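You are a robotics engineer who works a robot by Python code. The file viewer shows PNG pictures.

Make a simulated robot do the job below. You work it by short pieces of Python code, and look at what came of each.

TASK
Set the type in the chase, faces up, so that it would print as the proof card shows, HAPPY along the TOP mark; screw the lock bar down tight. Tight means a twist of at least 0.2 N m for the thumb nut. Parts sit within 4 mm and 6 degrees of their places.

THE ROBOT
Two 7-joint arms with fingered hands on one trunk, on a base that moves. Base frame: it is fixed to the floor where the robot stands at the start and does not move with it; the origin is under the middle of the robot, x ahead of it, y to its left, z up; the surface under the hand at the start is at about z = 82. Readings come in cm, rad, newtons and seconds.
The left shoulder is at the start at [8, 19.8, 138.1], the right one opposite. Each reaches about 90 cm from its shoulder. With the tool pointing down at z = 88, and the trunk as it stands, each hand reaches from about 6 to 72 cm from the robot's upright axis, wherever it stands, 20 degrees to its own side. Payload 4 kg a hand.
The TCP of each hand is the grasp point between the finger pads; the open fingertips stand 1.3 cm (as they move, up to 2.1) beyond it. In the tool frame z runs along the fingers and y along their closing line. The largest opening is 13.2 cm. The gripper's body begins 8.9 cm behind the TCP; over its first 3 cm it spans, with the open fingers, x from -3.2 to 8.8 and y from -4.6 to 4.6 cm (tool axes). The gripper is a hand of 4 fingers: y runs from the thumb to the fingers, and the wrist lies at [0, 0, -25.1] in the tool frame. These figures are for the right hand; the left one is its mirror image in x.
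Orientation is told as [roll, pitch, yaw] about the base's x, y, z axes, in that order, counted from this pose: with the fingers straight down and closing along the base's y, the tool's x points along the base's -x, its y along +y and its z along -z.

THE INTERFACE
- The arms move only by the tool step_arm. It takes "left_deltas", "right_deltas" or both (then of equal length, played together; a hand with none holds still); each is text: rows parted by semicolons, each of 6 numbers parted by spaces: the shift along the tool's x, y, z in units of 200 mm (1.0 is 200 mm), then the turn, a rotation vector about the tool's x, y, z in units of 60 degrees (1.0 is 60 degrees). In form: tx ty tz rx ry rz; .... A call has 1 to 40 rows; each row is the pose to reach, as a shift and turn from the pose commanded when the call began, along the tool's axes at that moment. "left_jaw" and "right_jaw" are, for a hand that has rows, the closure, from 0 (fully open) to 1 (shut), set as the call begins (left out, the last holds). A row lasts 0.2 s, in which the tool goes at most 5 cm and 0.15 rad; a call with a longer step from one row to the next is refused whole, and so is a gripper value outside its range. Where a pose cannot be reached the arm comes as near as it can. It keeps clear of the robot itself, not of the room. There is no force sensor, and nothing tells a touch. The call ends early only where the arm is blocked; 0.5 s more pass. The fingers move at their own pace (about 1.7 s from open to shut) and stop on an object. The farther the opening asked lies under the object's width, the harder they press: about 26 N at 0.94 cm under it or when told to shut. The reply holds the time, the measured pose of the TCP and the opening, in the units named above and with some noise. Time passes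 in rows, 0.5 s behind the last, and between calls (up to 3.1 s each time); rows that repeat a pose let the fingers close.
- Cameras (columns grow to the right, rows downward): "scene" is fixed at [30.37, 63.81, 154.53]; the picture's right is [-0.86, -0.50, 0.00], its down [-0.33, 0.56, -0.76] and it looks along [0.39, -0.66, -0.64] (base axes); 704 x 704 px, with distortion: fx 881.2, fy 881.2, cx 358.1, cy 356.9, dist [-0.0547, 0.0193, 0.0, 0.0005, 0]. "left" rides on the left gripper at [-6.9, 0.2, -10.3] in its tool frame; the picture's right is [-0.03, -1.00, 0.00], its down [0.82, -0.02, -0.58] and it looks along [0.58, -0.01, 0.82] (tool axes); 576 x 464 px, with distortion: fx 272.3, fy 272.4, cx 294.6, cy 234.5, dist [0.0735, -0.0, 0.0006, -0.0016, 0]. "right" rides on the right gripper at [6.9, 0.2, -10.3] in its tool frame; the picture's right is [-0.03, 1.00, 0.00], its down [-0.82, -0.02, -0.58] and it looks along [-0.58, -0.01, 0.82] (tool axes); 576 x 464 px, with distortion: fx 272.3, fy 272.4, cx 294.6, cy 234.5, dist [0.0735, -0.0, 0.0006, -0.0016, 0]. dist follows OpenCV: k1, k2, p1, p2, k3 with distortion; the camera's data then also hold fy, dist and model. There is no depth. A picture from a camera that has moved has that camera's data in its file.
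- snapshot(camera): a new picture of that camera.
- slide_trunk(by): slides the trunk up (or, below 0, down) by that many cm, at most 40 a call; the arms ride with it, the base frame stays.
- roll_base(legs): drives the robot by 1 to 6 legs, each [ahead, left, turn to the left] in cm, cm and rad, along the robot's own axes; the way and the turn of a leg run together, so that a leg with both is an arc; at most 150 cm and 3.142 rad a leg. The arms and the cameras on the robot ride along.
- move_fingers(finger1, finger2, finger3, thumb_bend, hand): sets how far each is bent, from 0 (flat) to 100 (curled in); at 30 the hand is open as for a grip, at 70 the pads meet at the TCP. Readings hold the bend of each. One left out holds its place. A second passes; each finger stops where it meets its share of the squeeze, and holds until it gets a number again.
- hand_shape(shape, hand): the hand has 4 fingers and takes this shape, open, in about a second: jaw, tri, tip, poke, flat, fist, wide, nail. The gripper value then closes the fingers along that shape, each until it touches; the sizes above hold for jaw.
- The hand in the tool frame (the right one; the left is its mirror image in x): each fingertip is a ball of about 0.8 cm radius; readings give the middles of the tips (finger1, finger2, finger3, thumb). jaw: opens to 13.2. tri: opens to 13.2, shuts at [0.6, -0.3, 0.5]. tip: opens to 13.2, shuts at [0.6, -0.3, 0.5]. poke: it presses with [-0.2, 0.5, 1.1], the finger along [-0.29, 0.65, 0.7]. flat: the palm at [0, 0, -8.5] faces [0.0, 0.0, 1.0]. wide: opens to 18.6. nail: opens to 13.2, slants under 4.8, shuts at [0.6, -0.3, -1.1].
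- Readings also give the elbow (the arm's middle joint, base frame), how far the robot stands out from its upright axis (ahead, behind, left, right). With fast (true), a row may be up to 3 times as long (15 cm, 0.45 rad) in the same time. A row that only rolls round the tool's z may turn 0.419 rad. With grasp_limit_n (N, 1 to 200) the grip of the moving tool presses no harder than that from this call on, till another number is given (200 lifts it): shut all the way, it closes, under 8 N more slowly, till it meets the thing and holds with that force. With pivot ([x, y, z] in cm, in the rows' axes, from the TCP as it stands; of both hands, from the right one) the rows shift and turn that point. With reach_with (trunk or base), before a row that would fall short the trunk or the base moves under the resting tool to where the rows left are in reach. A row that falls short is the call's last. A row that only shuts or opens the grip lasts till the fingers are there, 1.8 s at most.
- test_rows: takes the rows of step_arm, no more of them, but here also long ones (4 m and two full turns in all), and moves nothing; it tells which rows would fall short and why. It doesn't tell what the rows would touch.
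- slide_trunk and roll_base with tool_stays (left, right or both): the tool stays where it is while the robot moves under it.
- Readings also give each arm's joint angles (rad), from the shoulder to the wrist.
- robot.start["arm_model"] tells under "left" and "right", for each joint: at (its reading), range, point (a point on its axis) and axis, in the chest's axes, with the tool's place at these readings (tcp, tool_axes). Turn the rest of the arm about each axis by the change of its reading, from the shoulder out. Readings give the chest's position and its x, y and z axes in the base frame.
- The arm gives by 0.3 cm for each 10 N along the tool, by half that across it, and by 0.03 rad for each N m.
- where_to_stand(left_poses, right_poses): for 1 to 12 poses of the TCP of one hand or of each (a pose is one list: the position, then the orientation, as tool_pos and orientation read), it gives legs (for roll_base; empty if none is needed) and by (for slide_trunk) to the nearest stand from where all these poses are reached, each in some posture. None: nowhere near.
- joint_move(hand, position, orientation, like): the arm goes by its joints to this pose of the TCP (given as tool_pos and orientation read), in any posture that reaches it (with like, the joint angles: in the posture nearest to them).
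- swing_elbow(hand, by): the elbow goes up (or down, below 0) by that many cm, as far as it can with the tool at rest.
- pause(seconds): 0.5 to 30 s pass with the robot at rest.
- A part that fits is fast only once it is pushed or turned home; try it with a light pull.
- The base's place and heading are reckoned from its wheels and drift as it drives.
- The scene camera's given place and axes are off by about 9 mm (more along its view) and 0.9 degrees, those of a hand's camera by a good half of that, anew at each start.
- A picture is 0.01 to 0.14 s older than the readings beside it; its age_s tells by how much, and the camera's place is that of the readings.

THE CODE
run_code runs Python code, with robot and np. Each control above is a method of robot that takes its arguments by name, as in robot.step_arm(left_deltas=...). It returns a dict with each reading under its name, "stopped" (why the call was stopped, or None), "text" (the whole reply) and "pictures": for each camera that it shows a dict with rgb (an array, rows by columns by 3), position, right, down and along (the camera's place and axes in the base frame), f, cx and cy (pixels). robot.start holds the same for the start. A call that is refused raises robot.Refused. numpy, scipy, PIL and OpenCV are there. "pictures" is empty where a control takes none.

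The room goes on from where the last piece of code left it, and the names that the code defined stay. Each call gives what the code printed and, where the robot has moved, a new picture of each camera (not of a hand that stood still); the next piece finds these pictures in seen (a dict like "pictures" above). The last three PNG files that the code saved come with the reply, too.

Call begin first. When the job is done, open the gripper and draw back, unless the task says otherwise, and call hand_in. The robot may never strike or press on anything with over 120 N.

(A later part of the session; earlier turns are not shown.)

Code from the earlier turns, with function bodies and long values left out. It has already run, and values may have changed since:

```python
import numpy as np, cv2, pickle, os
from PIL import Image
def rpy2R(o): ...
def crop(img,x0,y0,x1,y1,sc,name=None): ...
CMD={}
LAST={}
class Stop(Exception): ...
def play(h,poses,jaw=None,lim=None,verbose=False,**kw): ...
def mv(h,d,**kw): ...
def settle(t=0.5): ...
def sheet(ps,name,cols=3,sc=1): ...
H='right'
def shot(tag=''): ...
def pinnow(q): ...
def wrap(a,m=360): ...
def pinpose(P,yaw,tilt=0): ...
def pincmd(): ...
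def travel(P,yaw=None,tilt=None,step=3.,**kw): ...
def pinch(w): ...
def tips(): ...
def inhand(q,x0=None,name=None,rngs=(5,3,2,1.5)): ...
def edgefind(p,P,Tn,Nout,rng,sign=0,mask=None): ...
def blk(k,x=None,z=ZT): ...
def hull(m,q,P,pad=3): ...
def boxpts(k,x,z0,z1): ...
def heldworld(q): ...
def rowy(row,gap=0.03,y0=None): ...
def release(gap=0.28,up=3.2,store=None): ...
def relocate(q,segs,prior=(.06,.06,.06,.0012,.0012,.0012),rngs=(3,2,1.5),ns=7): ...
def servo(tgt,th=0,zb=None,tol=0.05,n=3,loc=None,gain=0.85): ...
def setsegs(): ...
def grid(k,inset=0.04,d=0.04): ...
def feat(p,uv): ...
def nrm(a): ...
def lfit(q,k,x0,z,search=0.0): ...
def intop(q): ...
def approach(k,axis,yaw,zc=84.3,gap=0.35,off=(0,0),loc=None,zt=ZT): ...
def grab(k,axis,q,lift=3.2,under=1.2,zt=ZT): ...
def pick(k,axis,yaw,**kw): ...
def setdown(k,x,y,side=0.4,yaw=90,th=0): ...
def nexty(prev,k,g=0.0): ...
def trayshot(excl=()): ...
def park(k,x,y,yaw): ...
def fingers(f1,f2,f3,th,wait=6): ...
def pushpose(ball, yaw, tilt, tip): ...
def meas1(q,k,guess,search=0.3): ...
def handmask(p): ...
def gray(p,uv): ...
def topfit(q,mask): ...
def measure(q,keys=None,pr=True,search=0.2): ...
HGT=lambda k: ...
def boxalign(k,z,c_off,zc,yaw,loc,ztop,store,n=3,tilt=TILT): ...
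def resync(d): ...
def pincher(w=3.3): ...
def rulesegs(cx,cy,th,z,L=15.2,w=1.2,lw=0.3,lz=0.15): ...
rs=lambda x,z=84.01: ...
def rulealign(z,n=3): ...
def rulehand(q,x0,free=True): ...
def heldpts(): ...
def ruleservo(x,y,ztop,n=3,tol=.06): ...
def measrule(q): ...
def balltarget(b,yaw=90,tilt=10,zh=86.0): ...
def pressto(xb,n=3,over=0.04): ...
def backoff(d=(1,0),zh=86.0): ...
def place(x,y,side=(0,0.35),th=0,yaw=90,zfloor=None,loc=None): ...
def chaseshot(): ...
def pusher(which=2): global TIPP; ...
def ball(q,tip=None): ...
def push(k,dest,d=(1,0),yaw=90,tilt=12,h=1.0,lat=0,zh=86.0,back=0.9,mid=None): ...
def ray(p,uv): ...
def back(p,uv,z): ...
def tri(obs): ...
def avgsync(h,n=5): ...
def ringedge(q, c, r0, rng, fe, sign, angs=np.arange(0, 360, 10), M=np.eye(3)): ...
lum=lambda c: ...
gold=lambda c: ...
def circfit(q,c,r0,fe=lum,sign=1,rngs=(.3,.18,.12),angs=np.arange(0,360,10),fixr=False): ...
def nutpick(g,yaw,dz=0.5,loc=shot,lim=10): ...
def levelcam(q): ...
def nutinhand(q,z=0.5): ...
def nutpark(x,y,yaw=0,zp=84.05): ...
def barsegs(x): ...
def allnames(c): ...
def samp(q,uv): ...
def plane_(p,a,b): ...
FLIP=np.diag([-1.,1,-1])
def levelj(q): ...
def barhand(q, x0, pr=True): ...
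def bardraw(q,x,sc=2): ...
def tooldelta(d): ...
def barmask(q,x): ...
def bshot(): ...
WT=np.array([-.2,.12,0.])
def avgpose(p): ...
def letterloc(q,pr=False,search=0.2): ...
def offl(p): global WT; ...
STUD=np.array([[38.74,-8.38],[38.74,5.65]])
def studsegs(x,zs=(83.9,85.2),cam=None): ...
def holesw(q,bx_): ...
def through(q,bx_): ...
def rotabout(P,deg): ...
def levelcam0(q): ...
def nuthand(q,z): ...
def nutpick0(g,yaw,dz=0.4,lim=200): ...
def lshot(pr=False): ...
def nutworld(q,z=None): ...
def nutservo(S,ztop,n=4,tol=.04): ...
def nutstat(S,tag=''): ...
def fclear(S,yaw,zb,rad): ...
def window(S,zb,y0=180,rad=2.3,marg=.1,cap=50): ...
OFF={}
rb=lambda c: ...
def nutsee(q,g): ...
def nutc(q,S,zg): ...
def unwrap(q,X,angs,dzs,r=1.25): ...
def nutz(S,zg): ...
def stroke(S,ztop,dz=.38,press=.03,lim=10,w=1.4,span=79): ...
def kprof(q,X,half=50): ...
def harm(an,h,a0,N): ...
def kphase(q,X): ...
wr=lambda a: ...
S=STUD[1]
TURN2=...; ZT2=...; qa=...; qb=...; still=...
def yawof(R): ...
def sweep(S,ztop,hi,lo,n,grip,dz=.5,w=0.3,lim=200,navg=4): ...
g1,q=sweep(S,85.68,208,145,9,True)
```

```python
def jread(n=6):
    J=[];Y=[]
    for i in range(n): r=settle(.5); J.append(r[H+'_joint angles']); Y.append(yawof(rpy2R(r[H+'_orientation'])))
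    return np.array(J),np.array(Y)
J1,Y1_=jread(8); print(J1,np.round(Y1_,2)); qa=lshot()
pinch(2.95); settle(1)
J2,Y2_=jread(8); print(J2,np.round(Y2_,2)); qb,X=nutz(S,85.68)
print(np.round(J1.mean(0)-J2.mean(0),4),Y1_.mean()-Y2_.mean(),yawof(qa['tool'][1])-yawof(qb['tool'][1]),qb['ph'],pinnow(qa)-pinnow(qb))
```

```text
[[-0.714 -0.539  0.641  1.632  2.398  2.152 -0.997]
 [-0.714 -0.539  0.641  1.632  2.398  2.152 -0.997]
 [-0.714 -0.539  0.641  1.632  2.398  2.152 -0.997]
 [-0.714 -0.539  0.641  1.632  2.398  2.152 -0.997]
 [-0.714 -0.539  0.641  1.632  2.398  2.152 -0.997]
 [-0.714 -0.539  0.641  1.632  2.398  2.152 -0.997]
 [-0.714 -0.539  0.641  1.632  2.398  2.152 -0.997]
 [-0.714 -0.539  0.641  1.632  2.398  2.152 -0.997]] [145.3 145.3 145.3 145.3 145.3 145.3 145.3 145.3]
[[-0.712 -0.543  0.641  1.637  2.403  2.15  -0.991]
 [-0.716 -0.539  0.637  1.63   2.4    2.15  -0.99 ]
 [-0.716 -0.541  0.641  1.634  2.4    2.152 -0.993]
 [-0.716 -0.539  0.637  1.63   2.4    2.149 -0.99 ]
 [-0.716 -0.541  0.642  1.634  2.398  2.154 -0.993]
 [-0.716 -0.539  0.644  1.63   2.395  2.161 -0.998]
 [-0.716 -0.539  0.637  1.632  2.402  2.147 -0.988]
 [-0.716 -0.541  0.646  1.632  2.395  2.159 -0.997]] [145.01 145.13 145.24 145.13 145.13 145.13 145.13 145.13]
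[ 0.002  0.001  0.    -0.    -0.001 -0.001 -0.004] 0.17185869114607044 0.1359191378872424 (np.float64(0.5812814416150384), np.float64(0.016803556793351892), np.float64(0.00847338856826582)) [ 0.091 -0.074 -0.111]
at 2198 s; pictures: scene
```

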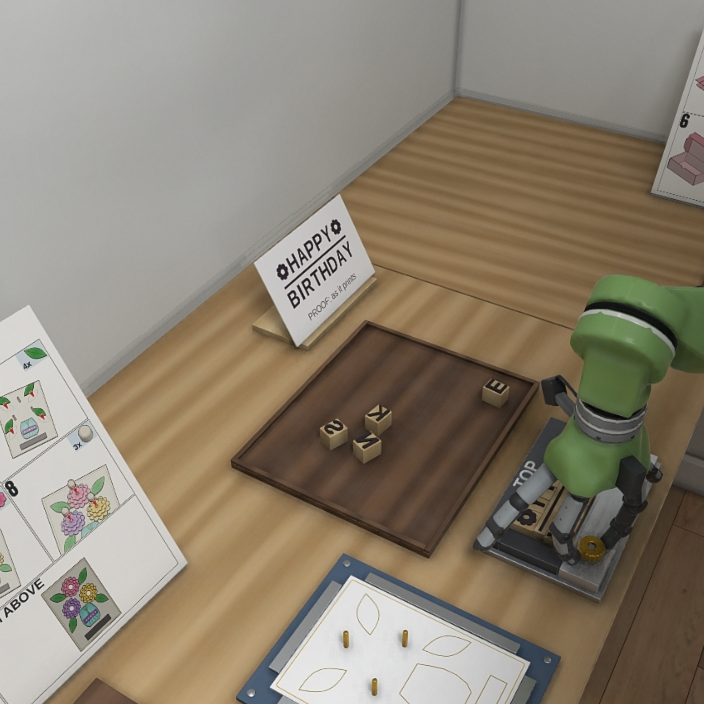

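```python
travel(pincmd()+[0,0,4],step=.6); travel(pincmd(),180,0)
mv(H,[0,0,0],lim=200); LAST['r']=robot.hand_shape(shape='jaw',hand=H); settle(1)
mv(H,[0,0,0],jaw=1-3.2/13.2,hold=3); settle(2); print(LAST['r'][H+'_fingertips'])
PIN=np.array([1.8,0,.5])
def jtips():
    T_=np.array(LAST['r'][H+'_fingertips']); return 'gap %.2f mid %.2f x %.2f %.2f z %.2f %.2f | other gap %.2f z %.2f'%(T_[0,1]-T_[3,1]-1.6,(T_[0,1]+T_[3,1])/2,T_[0,0],T_[3,0],T_[0,2],T_[3,2],T_[1,1]-T_[2,1]-1.6,T_[1,2])
travel([*S,89.2],180,0); travel(np.r_[S,86.8]-OFF['o'],step=1); settle(1)
q,X=nutz(S,85.68); print(X,q['ph'],q['nref'],pinnow(q)-pincmd(),jtips())
Image.fromarray(crop(q['rgb'],200,90,400,270,4)).save('a.png')
```

```text
[[1.85, 2.39, 0.6], [-1.77, 2.4, 0.45], [-1.81, -2.36, 0.52], [1.76, -2.41, 0.42]]
[38.74   5.65  85.792] (np.float64(0.05530829462838049), np.float64(0.013347894796386648), np.float64(0.00830699922102522)) 6 [-0.014  0.056  0.313] gap 3.20 mid -0.01 x 1.85 1.76 z 0.60 0.42 | other gap 3.16 z 0.45
at 2210 s; pictures: scene, right, a.png
```

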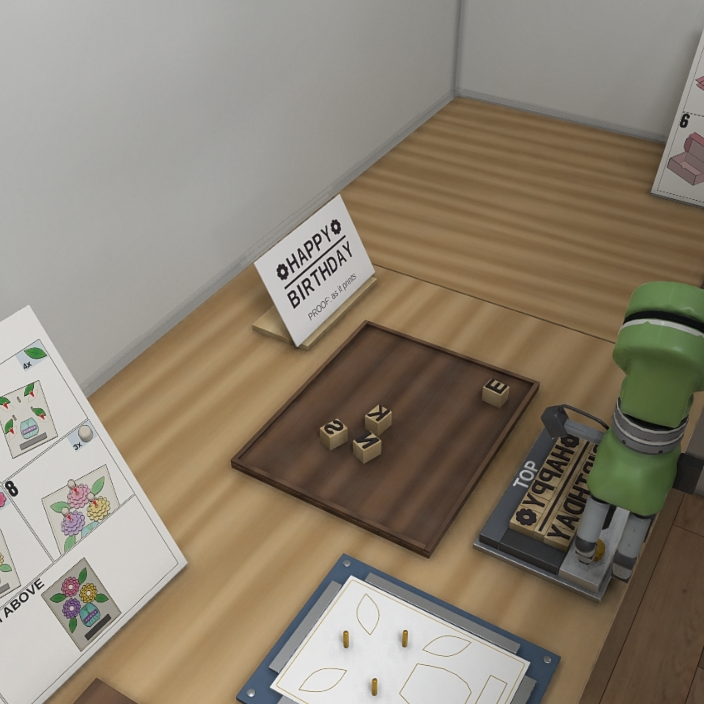

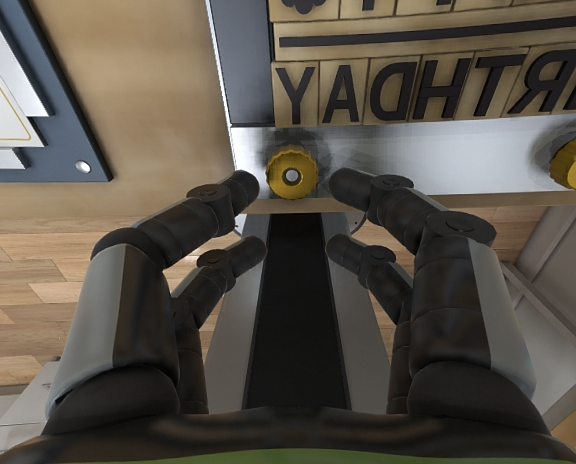

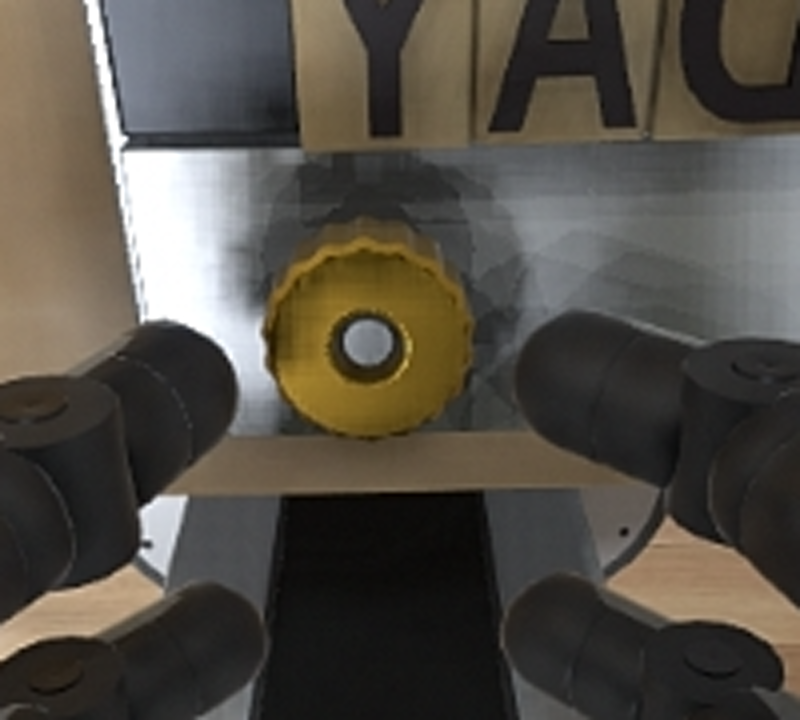

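```python
def jsweep(S,ztop,hi,lo,n,grip=True,dz=.45,w=1.2,side=0.,pr=True):
    mv(H,[0,0,0],jaw=1-3.1/13.2,hold=2,lim=200); settle(.5)
    travel(np.r_[S,ztop-dz]-OFF['o'],hi,0,step=.5); settle(.5)
    for it in range(2):
        q,X=nutz(S,ztop); e=np.r_[S,ztop-dz]-pinnow(q)
        if np.abs(e).max()>.45: print(e); raise Stop()
        if np.abs(e).max()<.06: break
        travel(pincmd()+e*.8,step=.2); settle(.5)
    ph=q['ph'][0]; print(' start phase',round(ph,1),'top',round(X[2],2)); tot=0; out=[]; P0=pincmd()
    if grip: mv(H,[0,0,0],jaw=1-w/13.2,hold=4); settle(1); print(' grip',jtips(),LAST['r'][H+'_width'])
    for y in np.linspace(hi,lo,n+1):
        if y!=hi: travel(P0+side*np.array([-np.sin(np.radians(y)),np.cos(np.radians(y)),0]),y,0)
        Y=[];Pm=[]
        for i in range(2): r=settle(.5); Rm=rpy2R(r[H+'_orientation']); Y.append(wrap(yawof(Rm)-y)); Pm.append(np.array(r[H+'_tool_pos'])+WT+Rm@PIN-pincmd())
        q,X=nutz(S,ztop); d=wr(q['ph'][0]-ph); ph=q['ph'][0]; tot+=d; dl=(CMD[H][1]@FLIP).T@np.mean(Pm,0)
        out.append((y,np.mean(Y),wrap(yawof(q['tool'][1])-y),tot,*dl))
        if pr: print('  yaw %.0f lag %.2f vis %.2f | nut %.1f (ph %.1f) | give'%(y,np.mean(Y),out[-1][2],tot,ph),np.round(dl,2),'pin',np.round(pinnow(q)-np.r_[S,ztop],2),jtips()[:44])
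    return np.array(out),q
OFF['o']=np.array([0.,.08,.25])
g2,q=jsweep(S,85.68,205,149,8)
Image.fromarray(crop(q['rgb'],200,110,400,290,4)).save('a.png')
```

```text
start phase 0.5 top 85.72
 grip gap 1.94 mid -0.03 x 1.81 1.92 z 0.44 0.43 | other gap -0.53 z 0.07 1.71
  yaw 205 lag 0.07 vis 0.51 | nut 0.2 (ph 0.7) | give [0.1  0.01 0.14] pin [-0.02 -0.06 -0.45] gap 1.94 mid -0.03 x 1.81 1.92 z 0.44 0.43 |
  yaw 198 lag 0.14 vis 0.56 | nut -2.5 (ph 17.9) | give [0.13 0.07 0.02] pin [ 0.01 -0.03 -0.44] gap 1.91 mid -0.02 x 1.81 1.80 z 0.44 0.51 |
  yaw 191 lag 0.15 vis 0.71 | nut -8.3 (ph 12.2) | give [-0.02  0.01  0.18] pin [ 0.03 -0.01 -0.4 ] gap 1.91 mid -0.02 x 1.81 1.80 z 0.44 0.51 |
  yaw 184 lag 0.27 vis 0.98 | nut -14.4 (ph 6.1) | give [0.08 0.03 0.12] pin [ 0.04 -0.   -0.33] gap 1.93 mid -0.01 x 1.80 1.80 z 0.46 0.51 |
  yaw 177 lag 0.50 vis 1.13 | nut -18.7 (ph 1.7) | give [0.02 0.01 0.2 ] pin [ 0.11  0.03 -0.35] gap 1.91 mid -0.02 x 1.85 1.80 z 0.47 0.51 |
  yaw 170 lag 0.34 vis 0.90 | nut -18.9 (ph 1.6) | give [-0.11  0.    0.07] pin [ 0.31 -0.06 -0.35] gap 1.78 mid -0.01 x 1.85 1.91 z 0.48 0.39 |
  yaw 163 lag 0.24 vis 0.80 | nut -18.7 (ph 1.8) | give [-0.3   0.07  0.08] pin [ 0.44 -0.11 -0.32] gap 1.66 mid 0.05 x 1.85 1.91 z 0.48 0.46 | 
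  yaw 156 lag 0.36 vis 0.54 | nut -18.2 (ph 2.2) | give [-0.29  0.1   0.2 ] pin [ 0.34 -0.14 -0.38] gap 1.93 mid 0.04 x 1.81 1.85 z 0.43 0.53 | 
  yaw 149 lag 0.20 vis 0.32 | nut -18.9 (ph 1.6) | give [0.05 0.05 0.17] pin [ 0.17 -0.05 -0.52] gap 1.93 mid 0.04 x 1.81 1.85 z 0.43 0.53 |
at 2233 s; pictures: scene, right, a.png
```

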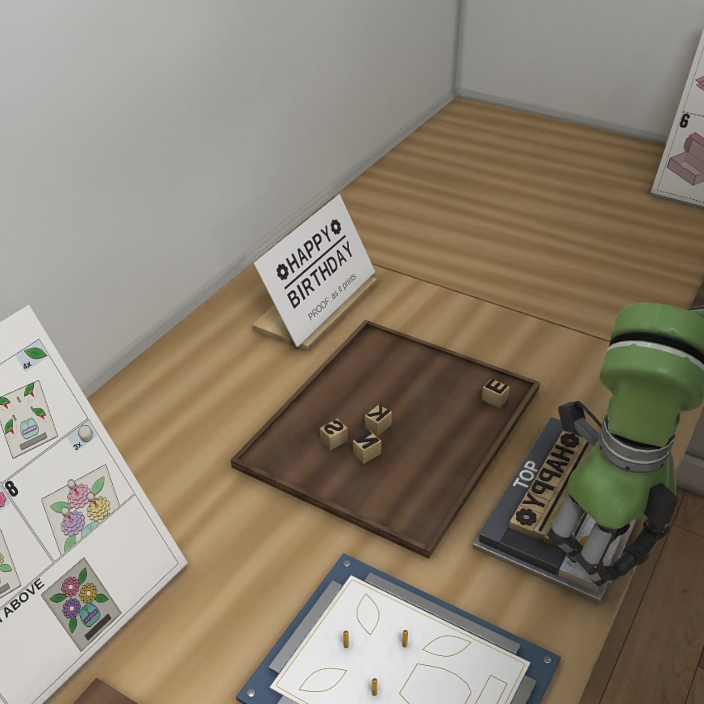

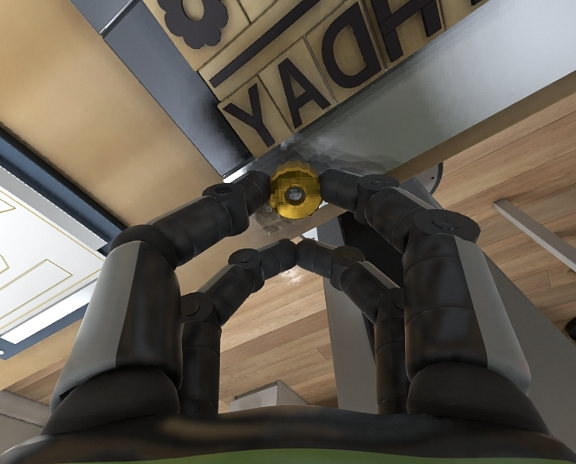

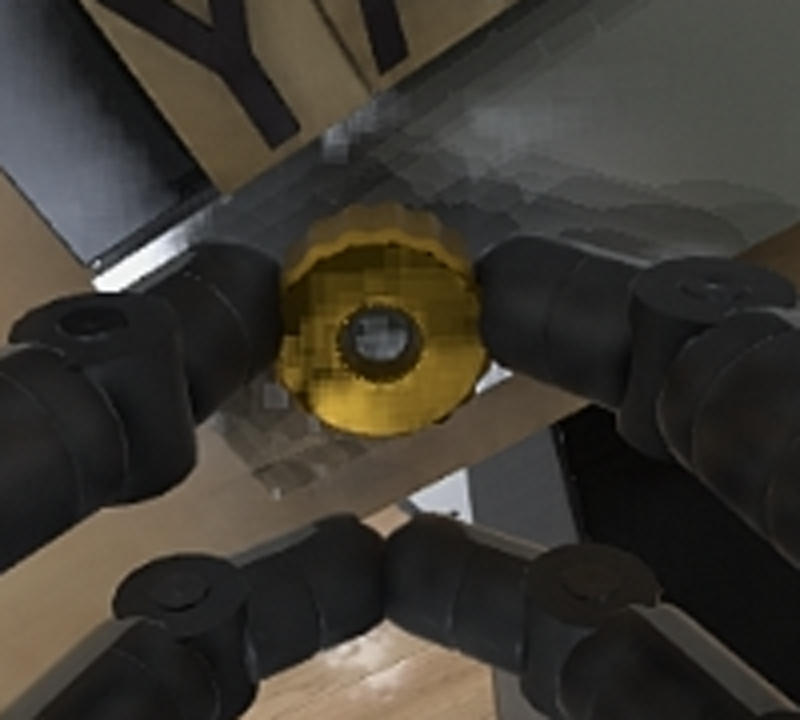

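```python
def twist(S,ztop,hi,lo,dz=.45,w=1.2):
    mv(H,[0,0,0],jaw=1-3.1/13.2,hold=2,lim=200); settle(.5)
    travel(np.r_[S,ztop-dz]-OFF['o'],hi,0,step=.5); settle(.5)
    for it in range(3):
        q,X=nutz(S,ztop); e=np.r_[S,ztop-dz]-pinnow(q)
        if np.abs(e).max()>.45: print(e); raise Stop()
        if np.abs(e).max()<.06 or it==2: break
        travel(pincmd()+e*.8,step=.2); settle(.5)
    ph=q['ph'][0]
    mv(H,[0,0,0],jaw=1-w/13.2,hold=4); settle(.5)
    P0=pincmd(); play(H,[pinpose(P0,y,0) for y in np.linspace(hi,lo,9)[1:]])
    def rd():
        q,X=nutz(S,ztop); r=LAST['r']; Rm=rpy2R(r[H+'_orientation']); return q,yawof(Rm),yawof(q['tool'][1])
    qa,ea,va=rd(); t=jtips()[:8]
    mv(H,[0,0,0],jaw=1-3.1/13.2,hold=3); settle(1); qb,eb,vb=rd()
    d=(CMD[H][1]@FLIP).T@(pinnow(qa)-pinnow(qb)); sv=wrap(va-vb)
    print('nut %.1f -> %.1f -> %.1f | springback enc %.2f vis %.2f deg = %.2f Nm | give'%(ph,qa['ph'][0],qb['ph'][0],wrap(ea-eb),sv,np.radians(sv)/.03),np.round(d,2),t,'refs',qa['nref'],qb['nref'])
    return qa,qb
for hi,lo in ((200,180),(200,180),(195,172),(190,170)): qa,qb=twist(S,85.68,hi,lo)
```

```text
nut 2.7 -> 18.7 -> 19.7 | springback enc 0.24 vis 0.28 deg = 0.16 Nm | give [-0.03  0.05 -0.09] gap 1.89 refs 5 5
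nut 19.9 -> 18.7 -> 19.7 | springback enc 0.34 vis 0.43 deg = 0.25 Nm | give [-0.02  0.01  0.02] gap 1.92 refs 5 5
nut 19.9 -> 13.6 -> 14.4 | springback enc 0.57 vis 0.90 deg = 0.52 Nm | give [ 0.01 -0.11 -0.02] gap 1.78 refs 5 5
nut 14.6 -> 12.7 -> 13.1 | springback enc 0.40 vis 0.29 deg = 0.17 Nm | give [-0.07  0.02  0.03] gap 1.89 refs 5 5
at 2282 s; pictures: scene, right
```

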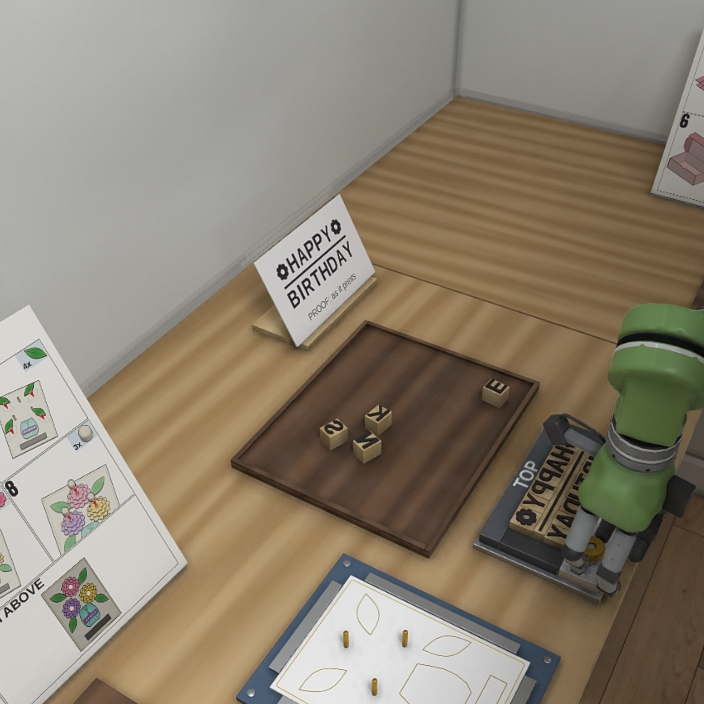

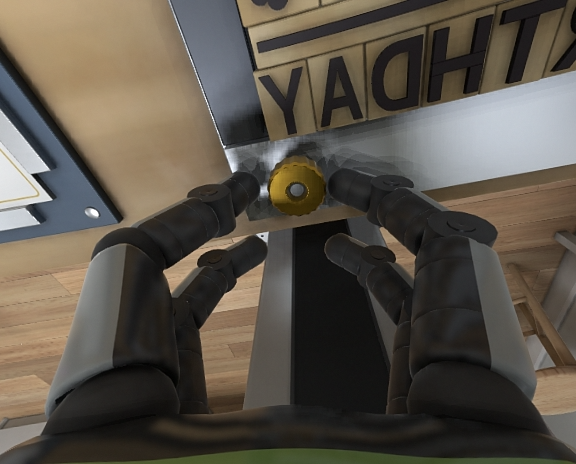

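```python
for hi,lo in ((195,172),(195,172)): qa,qb=twist(S,85.68,hi,lo,w=0)
travel(pincmd()+[0,0,3],step=.6); LAST['r']=robot.hand_shape(shape='tip',hand=H); settle(1)
mv(H,[0,0,0],jaw=1-3.1/13.2,hold=3); settle(2); print(jtips())
for hi,lo in ((195,172),(195,172)): qa,qb=twist(S,85.68,hi,lo,w=0)
Image.fromarray(crop(qa['rgb'],200,110,400,290,4)).save('a.png')
```

```text
nut 12.8 -> 7.7 -> 8.5 | springback enc 0.52 vis 0.69 deg = 0.40 Nm | give [ 0.02 -0.07 -0.09] gap 1.73 refs 5 5
nut 8.2 -> 7.7 -> 7.9 | springback enc 0.17 vis 1.02 deg = 0.60 Nm | give [-0.06  0.04 -0.08] gap 1.75 refs 5 5
gap 2.92 mid 0.00 x 1.86 1.87 z 0.55 0.46 | other gap 2.96 z 0.54
nut 8.3 -> 7.0 -> 7.6 | springback enc 0.52 vis 0.63 deg = 0.37 Nm | give [ 0.04 -0.06 -0.13] gap 1.78 refs 5 5
nut 7.3 -> 6.1 -> 6.9 | springback enc 0.40 vis 0.92 deg = 0.53 Nm | give [ 0.03 -0.02  0.01] gap 1.91 refs 5 5
at 2337 s; pictures: scene, a.png
```

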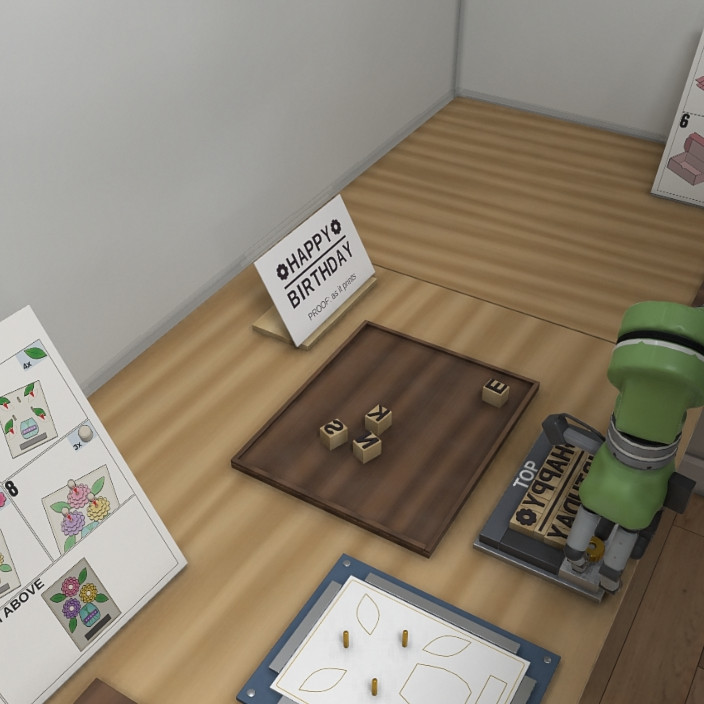

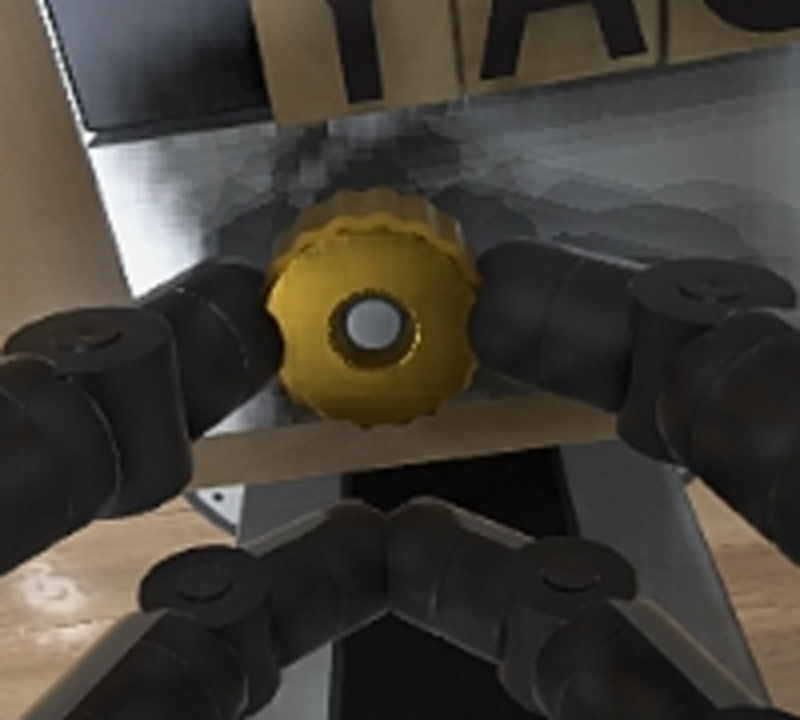

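```python
def twist2(S,ztop,hi,lo,side=0.,dz=.5):
    mv(H,[0,0,0],jaw=1-3.1/13.2,hold=2,lim=200); settle(.5)
    travel(np.r_[S,ztop-dz]-OFF['o'],hi,0,step=.5); settle(.5)
    for it in range(3):
        q,X=nutz(S,ztop); e=np.r_[S,ztop-dz]-pinnow(q)
        if np.abs(e).max()>.45: print(e); raise Stop()
        if np.abs(e).max()<.06 or it==2: break
        travel(pincmd()+e*.8,step=.2); settle(.5)
    ph=q['ph'][0]; P0=pincmd(); sd=lambda y:side*np.array([-np.sin(np.radians(y)),np.cos(np.radians(y)),0])
    mv(H,[0,0,0],jaw=1,hold=4); settle(.5)
    travel(P0+sd(hi),step=.08)
    play(H,[pinpose(P0+sd(y),y,0) for y in np.linspace(hi,lo,9)[1:]])
    qa,X=nutz(S,ztop); t=jtips()[:18]; d=(CMD[H][1]@FLIP).T@(pinnow(qa)-np.r_[S,ztop])
    travel(P0,step=.08)
    mv(H,[0,0,0],jaw=1-3.1/13.2,hold=3); settle(1); qb,X=nutz(S,ztop)
    print('side',side,'nut %.1f -> %.1f -> %.1f'%(ph,qa['ph'][0],qb['ph'][0]),'pin',np.round(d,2),t,'refs',qa['nref'],qb['nref'])
    return qa,qb
LAST['r']=None or LAST['r']
for sd_ in (.25,-.25): qa,qb=twist2(S,85.68,195,170,sd_)
```

```text
side 0.25 nut 7.1 -> 5.0 -> 6.1 pin [-0.03  0.08 -0.46] gap 1.74 mid -0.02 refs 5 5
side -0.25 nut 6.5 -> 4.5 -> 5.1 pin [-0.1  -0.14 -0.46] gap 1.67 mid 0.14  refs 5 5
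at 2364 s; pictures: scene
```

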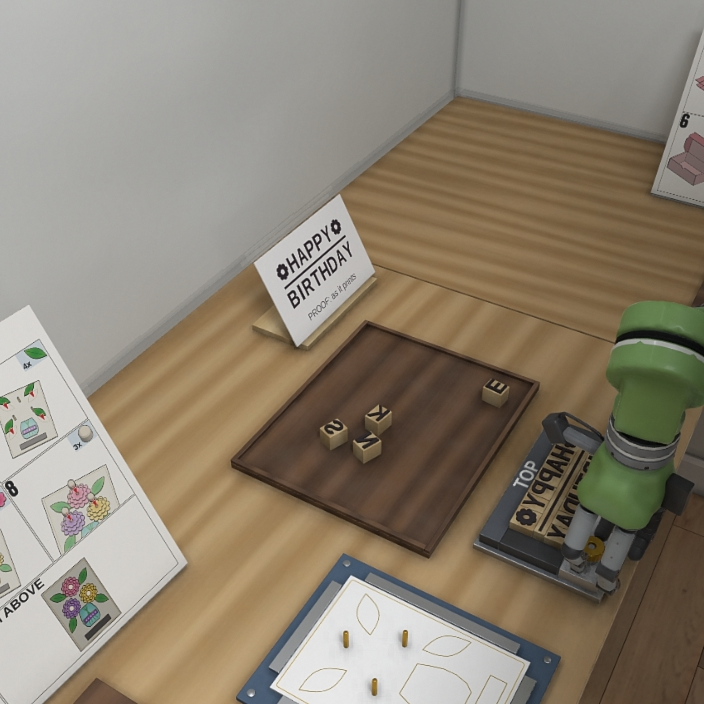

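```python
PH2=qb['ph'][0]
travel(pincmd()+[0,0,3.5],step=.6); travel([*STUD[0],pincmd()[2]],180,0); 
S=STUD[0]; OFF['o']=np.array([.1,.08,.15])
travel(np.r_[S,86.8]-OFF['o'],step=1); settle(1)
q,X=nutz(S,85.66); print(X,q['ph'],q['nref'],pinnow(q)-pincmd(),jtips()); OFF['o']=pinnow(q)-pincmd()
f1,q=jsweep(S,85.66,205,163,6,grip=False,dz=.5)
l1,q=jsweep(S,85.66,205,163,6,grip=True,dz=.5,w=0)
Image.fromarray(crop(q['rgb'],200,110,400,290,4)).save('a.png')
```

```text
[38.738 -8.413 85.556] (np.float64(12.417799899735567), np.float64(0.01406202014927235), np.float64(0.009995897996359384)) 4 [-0.022 -0.014  0.103] gap 3.06 mid 0.01 x 1.86 1.82 z 0.47 0.49 | other gap 3.19 z 0.53
 start phase 12.9 top 85.63
  yaw 205 lag -0.16 vis -0.15 | nut -0.3 (ph 12.6) | give [0.01 0.06 0.16] pin [ 0.03 -0.07 -0.47] gap 3.06 mid 0.01 x 1.86 1.82 z 0.47 0.49 | 
  yaw 198 lag 0.20 vis 0.25 | nut -0.2 (ph 12.7) | give [-0.01 -0.15  0.05] pin [ 0.1  -0.08 -0.41] gap 3.06 mid 0.01 x 1.86 1.82 z 0.47 0.49 | 
  yaw 191 lag -0.14 vis 0.15 | nut 0.0 (ph 12.9) | give [-0.27  0.01  0.09] pin [ 0.14 -0.12 -0.33] gap 3.06 mid 0.01 x 1.86 1.82 z 0.47 0.49 | 
  yaw 184 lag 0.16 vis 0.13 | nut -0.0 (ph 12.9) | give [0.03 0.07 0.13] pin [ 0.12 -0.15 -0.44] gap 3.06 mid 0.01 x 1.86 1.82 z 0.47 0.49 | 
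  yaw 177 lag 0.33 vis 0.20 | nut -0.8 (ph 12.1) | give [-0.08  0.11  0.11] pin [ 0.07 -0.09 -0.46] gap 3.06 mid 0.01 x 1.86 1.82 z 0.47 0.49 | 
  yaw 170 lag 0.11 vis 0.34 | nut -0.2 (ph 12.7) | give [0.12 0.06 0.13] pin [ 0.11 -0.05 -0.45] gap 3.06 mid 0.01 x 1.86 1.82 z 0.47 0.49 | 
  yaw 163 lag 0.06 vis 0.40 | nut -0.0 (ph 12.8) | give [0.09 0.13 0.11] pin [-0.06 -0.06 -0.5 ] gap 3.06 mid 0.01 x 1.86 1.82 z 0.47 0.49 | 
 start phase 12.8 top 85.61
 grip gap 1.82 mid -0.01 x 1.84 1.87 z 0.55 0.37 | other gap -0.62 z 0.35 1.55
  yaw 205 lag 0.13 vis 0.14 | nut -0.6 (ph 12.2) | give [-0.07  0.02  0.03] pin [ 0.09  0.02 -0.53] gap 1.82 mid -0.01 x 1.84 1.87 z 0.55 0.37 |
  yaw 198 lag 0.37 vis 0.29 | nut -0.9 (ph 11.9) | give [-0.1  -0.14  0.11] pin [ 0.27  0.04 -0.4 ] gap 1.79 mid 0.01 x 1.84 1.79 z 0.55 0.43 | 
  yaw 191 lag 0.21 vis 0.45 | nut -1.9 (ph 10.9) | give [-0.18 -0.01  0.05] pin [ 0.28 -0.03 -0.38] gap 1.79 mid 0.01 x 1.84 1.79 z 0.55 0.43 | 
  yaw 184 lag 0.10 vis -0.02 | nut -2.3 (ph 10.5) | give [ 0.05 -0.05  0.07] pin [ 0.05 -0.   -0.56] gap 1.81 mid 0.02 x 1.79 1.79 z 0.41 0.43 | 
  yaw 177 lag 0.10 vis 0.02 | nut -7.6 (ph 5.2) | give [ 0.19 -0.18  0.16] pin [ 0.01  0.01 -0.55] gap 1.75 mid 0.05 x 1.79 1.82 z 0.41 0.37 | 
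  yaw 170 lag 0.63 vis 0.85 | nut -12.8 (ph 0.0) | give [ 0.05 -0.11  0.1 ] pin [ 0.02 -0.03 -0.54] gap 1.81 mid 0.02 x 1.79 1.73 z 0.41 0.39 | 
  yaw 163 lag 0.58 vis 0.82 | nut -18.2 (ph 14.6) | give [ 0.18  0.02 -0.02] pin [-0.03  0.02 -0.6 ] gap 1.81 mid 0.02 x 1.79 1.73 z 0.41 0.39 |
at 2403 s; pictures: scene, right, a.png
```

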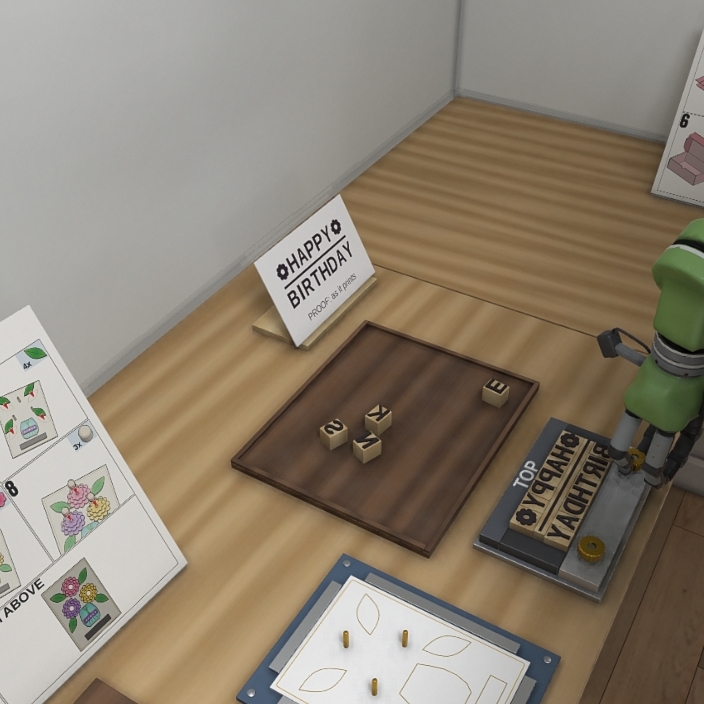

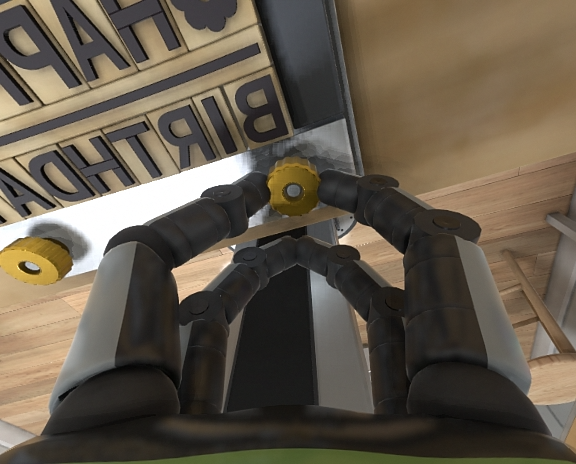

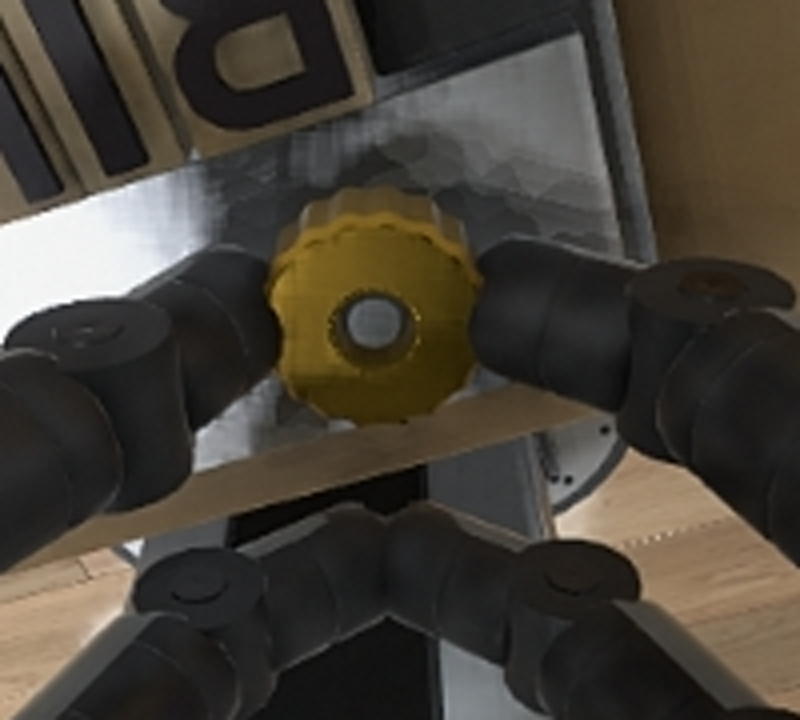

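```python
TOT1=l1[-1,3]; L=[]
for i in range(5):
    l,q=jsweep(S,85.64,205,163,6,grip=True,dz=.5,w=0,pr=False); L.append(l); TOT1+=l[-1,3]
    print(' nut',np.round(l[:,3],1),'enc',np.round(l[:,1]-f1[:,1].mean(),2),'vis',np.round(l[:,2]-f1[:,2],2),'total',round(TOT1,1))
    if i>=1 and abs(l[-1,3])<1.5 and abs(L[-2][-1,3])<2.5: break
```

```text
start phase 15.8 top 85.62
 grip gap 1.82 mid 0.01 x 1.80 1.74 z 0.46 0.49 | other gap -0.65 z 0.32 1.33
 nut [  0.   -3.5  -9.3 -14.9 -22.4 -28.3 -34.2] enc [-0.24  0.11  0.01  0.02  0.36  0.32  0.33] vis [-0.03 -0.    0.16 -0.08  0.15  0.32  0.28] total -52.4
 start phase 2.4 top 85.62
 grip gap 1.86 mid 0.05 x 1.83 1.97 z 0.46 0.44 | other gap -0.66 z 0.53 1.26
 nut [-0.4  0.5 -0.1 -0.9 -2.5 -1.9 -2.2] enc [0.16 0.12 0.35 0.54 0.54 0.2  0.44] vis [ 0.31 -0.06  0.5   0.41  0.42  0.42  0.44] total -54.6
 start phase 0.5 top 85.62
 grip gap 1.77 mid -0.04 x 1.76 1.85 z 0.37 0.39 | other gap -0.59 z 0.40 1.53
 nut [-0.3  0.5  0.1 -0.8 -1.  -0.4 -0.9] enc [-0.01  0.12  0.3   0.68  0.42  0.37  0.56] vis [ 0.23 -0.04  0.44  0.59  0.19  0.66  0.39] total -55.5
at 2461 s; pictures: scene
```

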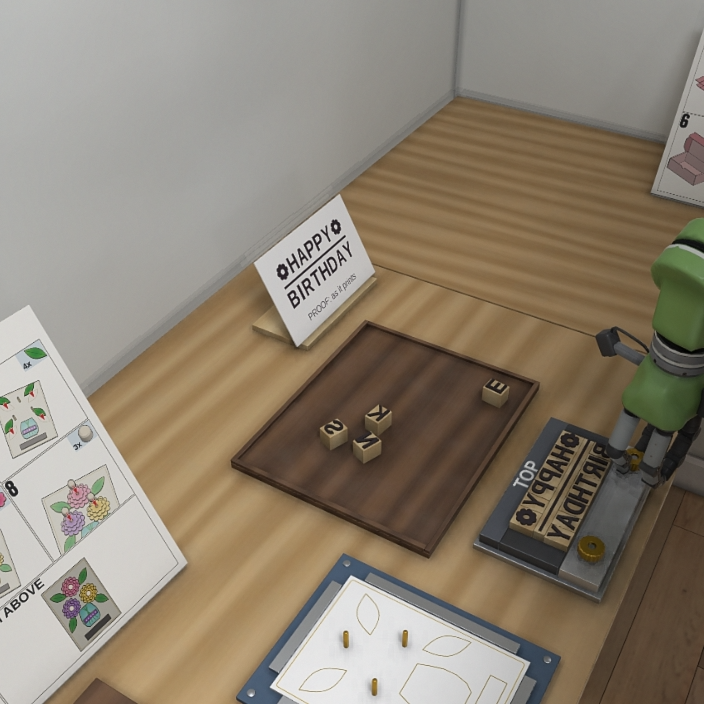

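```python
def align(S,ztop,hi,dz):
    travel(np.r_[S,ztop-dz]-OFF['o'],hi,0,step=.5); settle(.5)
    for it in range(3):
        q,X=nutz(S,ztop); e=np.r_[S,ztop-dz]-pinnow(q)
        if np.abs(e).max()>.45: print(e); raise Stop()
        if np.abs(e).max()<.06 or it==2: break
        travel(pincmd()+e*.8,step=.2); settle(.5)
    return q
def track(S,ztop,hi,lo,n,ph,P0=None,pr=True):
    tot=0; out=[]; P0=pincmd() if P0 is None else P0
    for y in np.linspace(hi,lo,n+1):
        if y!=hi: travel(P0,y,0)
        q,X=nutz(S,ztop); r=LAST['r']; d=wr(q['ph'][0]-ph); ph=q['ph'][0]; tot+=d
        out.append((y,wrap(yawof(rpy2R(r[H+'_orientation']))-y),wrap(yawof(q['tool'][1])-y),tot))
        if pr: print('  yaw %.0f lag %.2f vis %.2f | nut %.1f (ph %.1f) pin'%(*out[-1],ph),np.round((CMD[H][1]@FLIP).T@(pinnow(q)-np.r_[S,ztop]),2),jtips()[:44])
    return np.array(out),q
mv(H,[0,0,0],jaw=1-3.1/13.2,hold=3,lim=200); settle(.5)
q=align(S,85.64,205,.45); ph=q['ph'][0]
LAST['r']=robot.move_fingers(finger1=70,thumb_bend=70,finger2=58,finger3=58,hand=H); settle(1); print(jtips())
l,q=track(S,85.64,205,163,6,ph)
Image.fromarray(crop(q['rgb'],200,110,400,290,4)).save('a.png')
```

```text
gap 1.92 mid 0.47 x 1.77 1.79 z 0.89 0.66 | other gap 4.12 z 0.52
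  yaw 205 lag 0.42 vis 0.38 | nut 0.6 (ph 0.5) pin [ 0.04 -0.37 -0.23] gap 1.92 mid 0.47 x 1.77 1.79 z 0.89 0.66 | 
  yaw 198 lag 0.49 vis 1.13 | nut 0.1 (ph 0.0) pin [ 0.02 -0.31 -0.17] gap 2.06 mid 0.18 x 1.76 1.66 z 0.87 0.84 | 
  yaw 191 lag 0.78 vis 0.82 | nut -1.0 (ph 18.9) pin [-0.24 -0.43 -0.22] gap 1.77 mid 0.67 x 1.78 2.19 z 0.93 0.66 | 
  yaw 184 lag 1.25 vis 1.40 | nut 0.1 (ph 0.0) pin [-0.27 -0.5  -0.2 ] gap 1.80 mid 0.66 x 1.77 2.24 z 1.05 0.57 | 
  yaw 177 lag 1.02 vis 1.20 | nut -0.7 (ph 19.2) pin [-0.17 -0.52 -0.18] gap 1.80 mid 0.66 x 1.77 2.24 z 1.05 0.57 | 
  yaw 170 lag 1.20 vis 1.78 | nut -0.1 (ph 19.8) pin [-0.15 -0.54 -0.07] gap 1.89 mid 0.61 x 1.77 2.16 z 1.05 0.65 | 
  yaw 163 lag 0.75 vis 1.44 | nut 0.2 (ph 0.1) pin [-0.4  -0.57 -0.18] gap 1.49 mid 0.62 x 1.79 2.37 z 1.06 0.44 |
at 2472 s; pictures: scene, right, a.png
```

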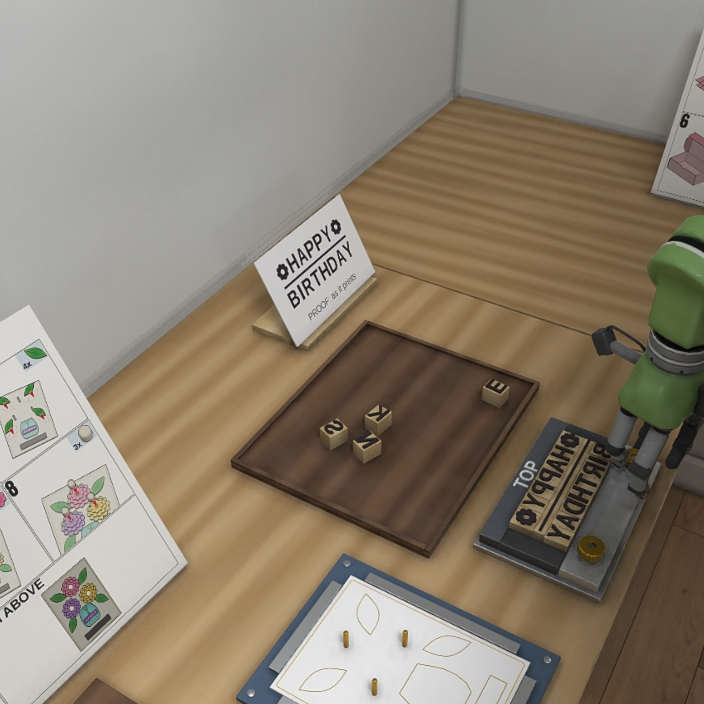

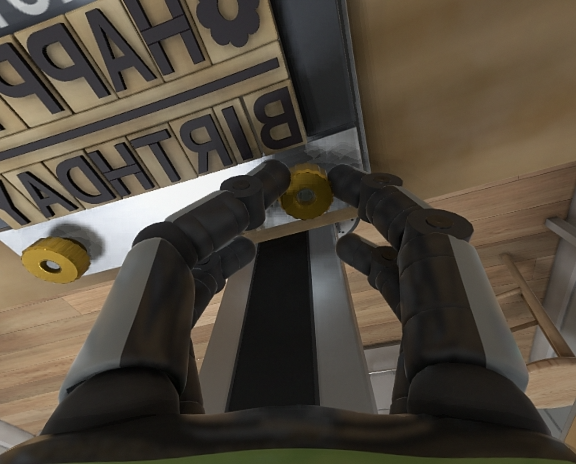

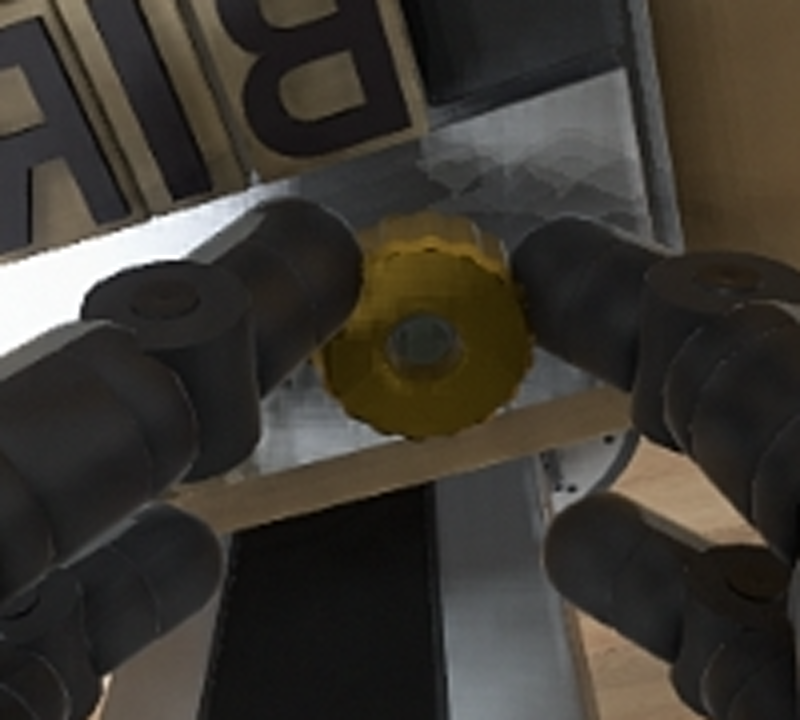

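```python
LAST['r']=robot.move_fingers(finger1=60,thumb_bend=60,hand=H); settle(1.5); print(jtips())
q,X=nutz(S,85.64); print(q['ph'],pinnow(q)-np.r_[S,85.64])
travel(pincmd()+[0,0,3.5],step=.6); LAST['r']=robot.hand_shape(shape='jaw',hand=H); settle(1)
travel([46,-1.4,92],180,0); settle(1)
q=shot(); measure(q); 
q=letterloc(q,True); measure(q)
Image.fromarray(crop(q['rgb'],130,80,460,300,3.5)).save('a.png')
```

```text
gap 3.27 mid -0.04 x 1.85 1.82 z 0.52 0.54 | other gap 4.12 z 0.52
(np.float64(0.5189296057022141), np.float64(0.020193311805869547), np.float64(0.010263429598476478)) [ 0.134  0.047 -0.418]
   F1 [45.73 -7.72] 0.0 d [-0.12  0.03] ncc 0.98
   H1 [45.73 -5.45] 0.3 d [-0.12  0.02] ncc 0.98
   A1 [45.72 -3.46] 0.5 d [-0.12  0.01] ncc 0.98
   P2 [45.71 -1.47] 1.2 d [-0.12 -0.  ] ncc 0.98
   P1 [45.7   0.58] -0.2 d [-0.14 -0.01] ncc 0.98
   Y2 [45.71  2.63] -0.1 d [-0.12 -0.02] ncc 0.94
   F2 [45.72  4.95] -0.1 d [-0.11 -0.03] ncc 0.97
   B [41.97 -8.07] -0.6 d [-0.15  0.03] ncc 0.93
   Y1 [42.01  5.34] 1.1 d [-0.07 -0.01] ncc 0.95
   I [41.96 -6.33] -0.2 d [-0.15  0.13] ncc 0.96
   R [41.98 -4.73] -0.9 d [-0.12  0.14] ncc 0.96
   T [41.94 -2.75] -0.3 d [-0.17  0.1 ] ncc 0.97
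   A2 [41.97  3.31] -0.2 d [-0.12 -0.02] ncc 0.97
   D [42.    1.27] -0.7 d [-0.1  -0.04] ncc 0.98
   H2 [41.95 -0.74] -0.9 d [-0.14  0.03] ncc 0.94
 letterloc 15 [ 0.14 -0.01  0.07] [ 0.02 -0.03  0.15] 0.17
   F1 [45.87 -7.75] 0.2 d [ 0.15 -0.03] ncc 0.98
   H1 [45.87 -5.47] 0.5 d [ 0.14 -0.02] ncc 0.98
   A1 [45.85 -3.47] 0.6 d [ 0.13 -0.01] ncc 0.98
   P2 [45.84 -1.48] 1.5 d [ 0.13 -0.  ] ncc 0.98
   P1 [45.82  0.58] 0.1 d [0.12 0.  ] ncc 0.98
   Y2 [45.83  2.64] 0.0 d [0.12 0.01] ncc 0.94
   F2 [45.83  4.97] 0.0 d [0.11 0.02] ncc 0.97
   B [42.1  -8.11] -0.5 d [ 0.13 -0.04] ncc 0.93
   Y1 [42.11  5.35] 1.2 d [0.1  0.01] ncc 0.95
   I [42.08 -6.37] -0.0 d [ 0.13 -0.03] ncc 0.96
   R [42.11 -4.76] -0.7 d [ 0.13 -0.03] ncc 0.96
   T [42.06 -2.77] -0.1 d [ 0.12 -0.02] ncc 0.97
   A2 [42.08  3.31] -0.1 d [0.1 0. ] ncc 0.97
   D [42.11  1.27] -0.5 d [ 0.11 -0.  ] ncc 0.98
   H2 [42.06 -0.76] -0.7 d [ 0.11 -0.01] ncc 0.94
at 2481 s; pictures: scene, right, a.png
```

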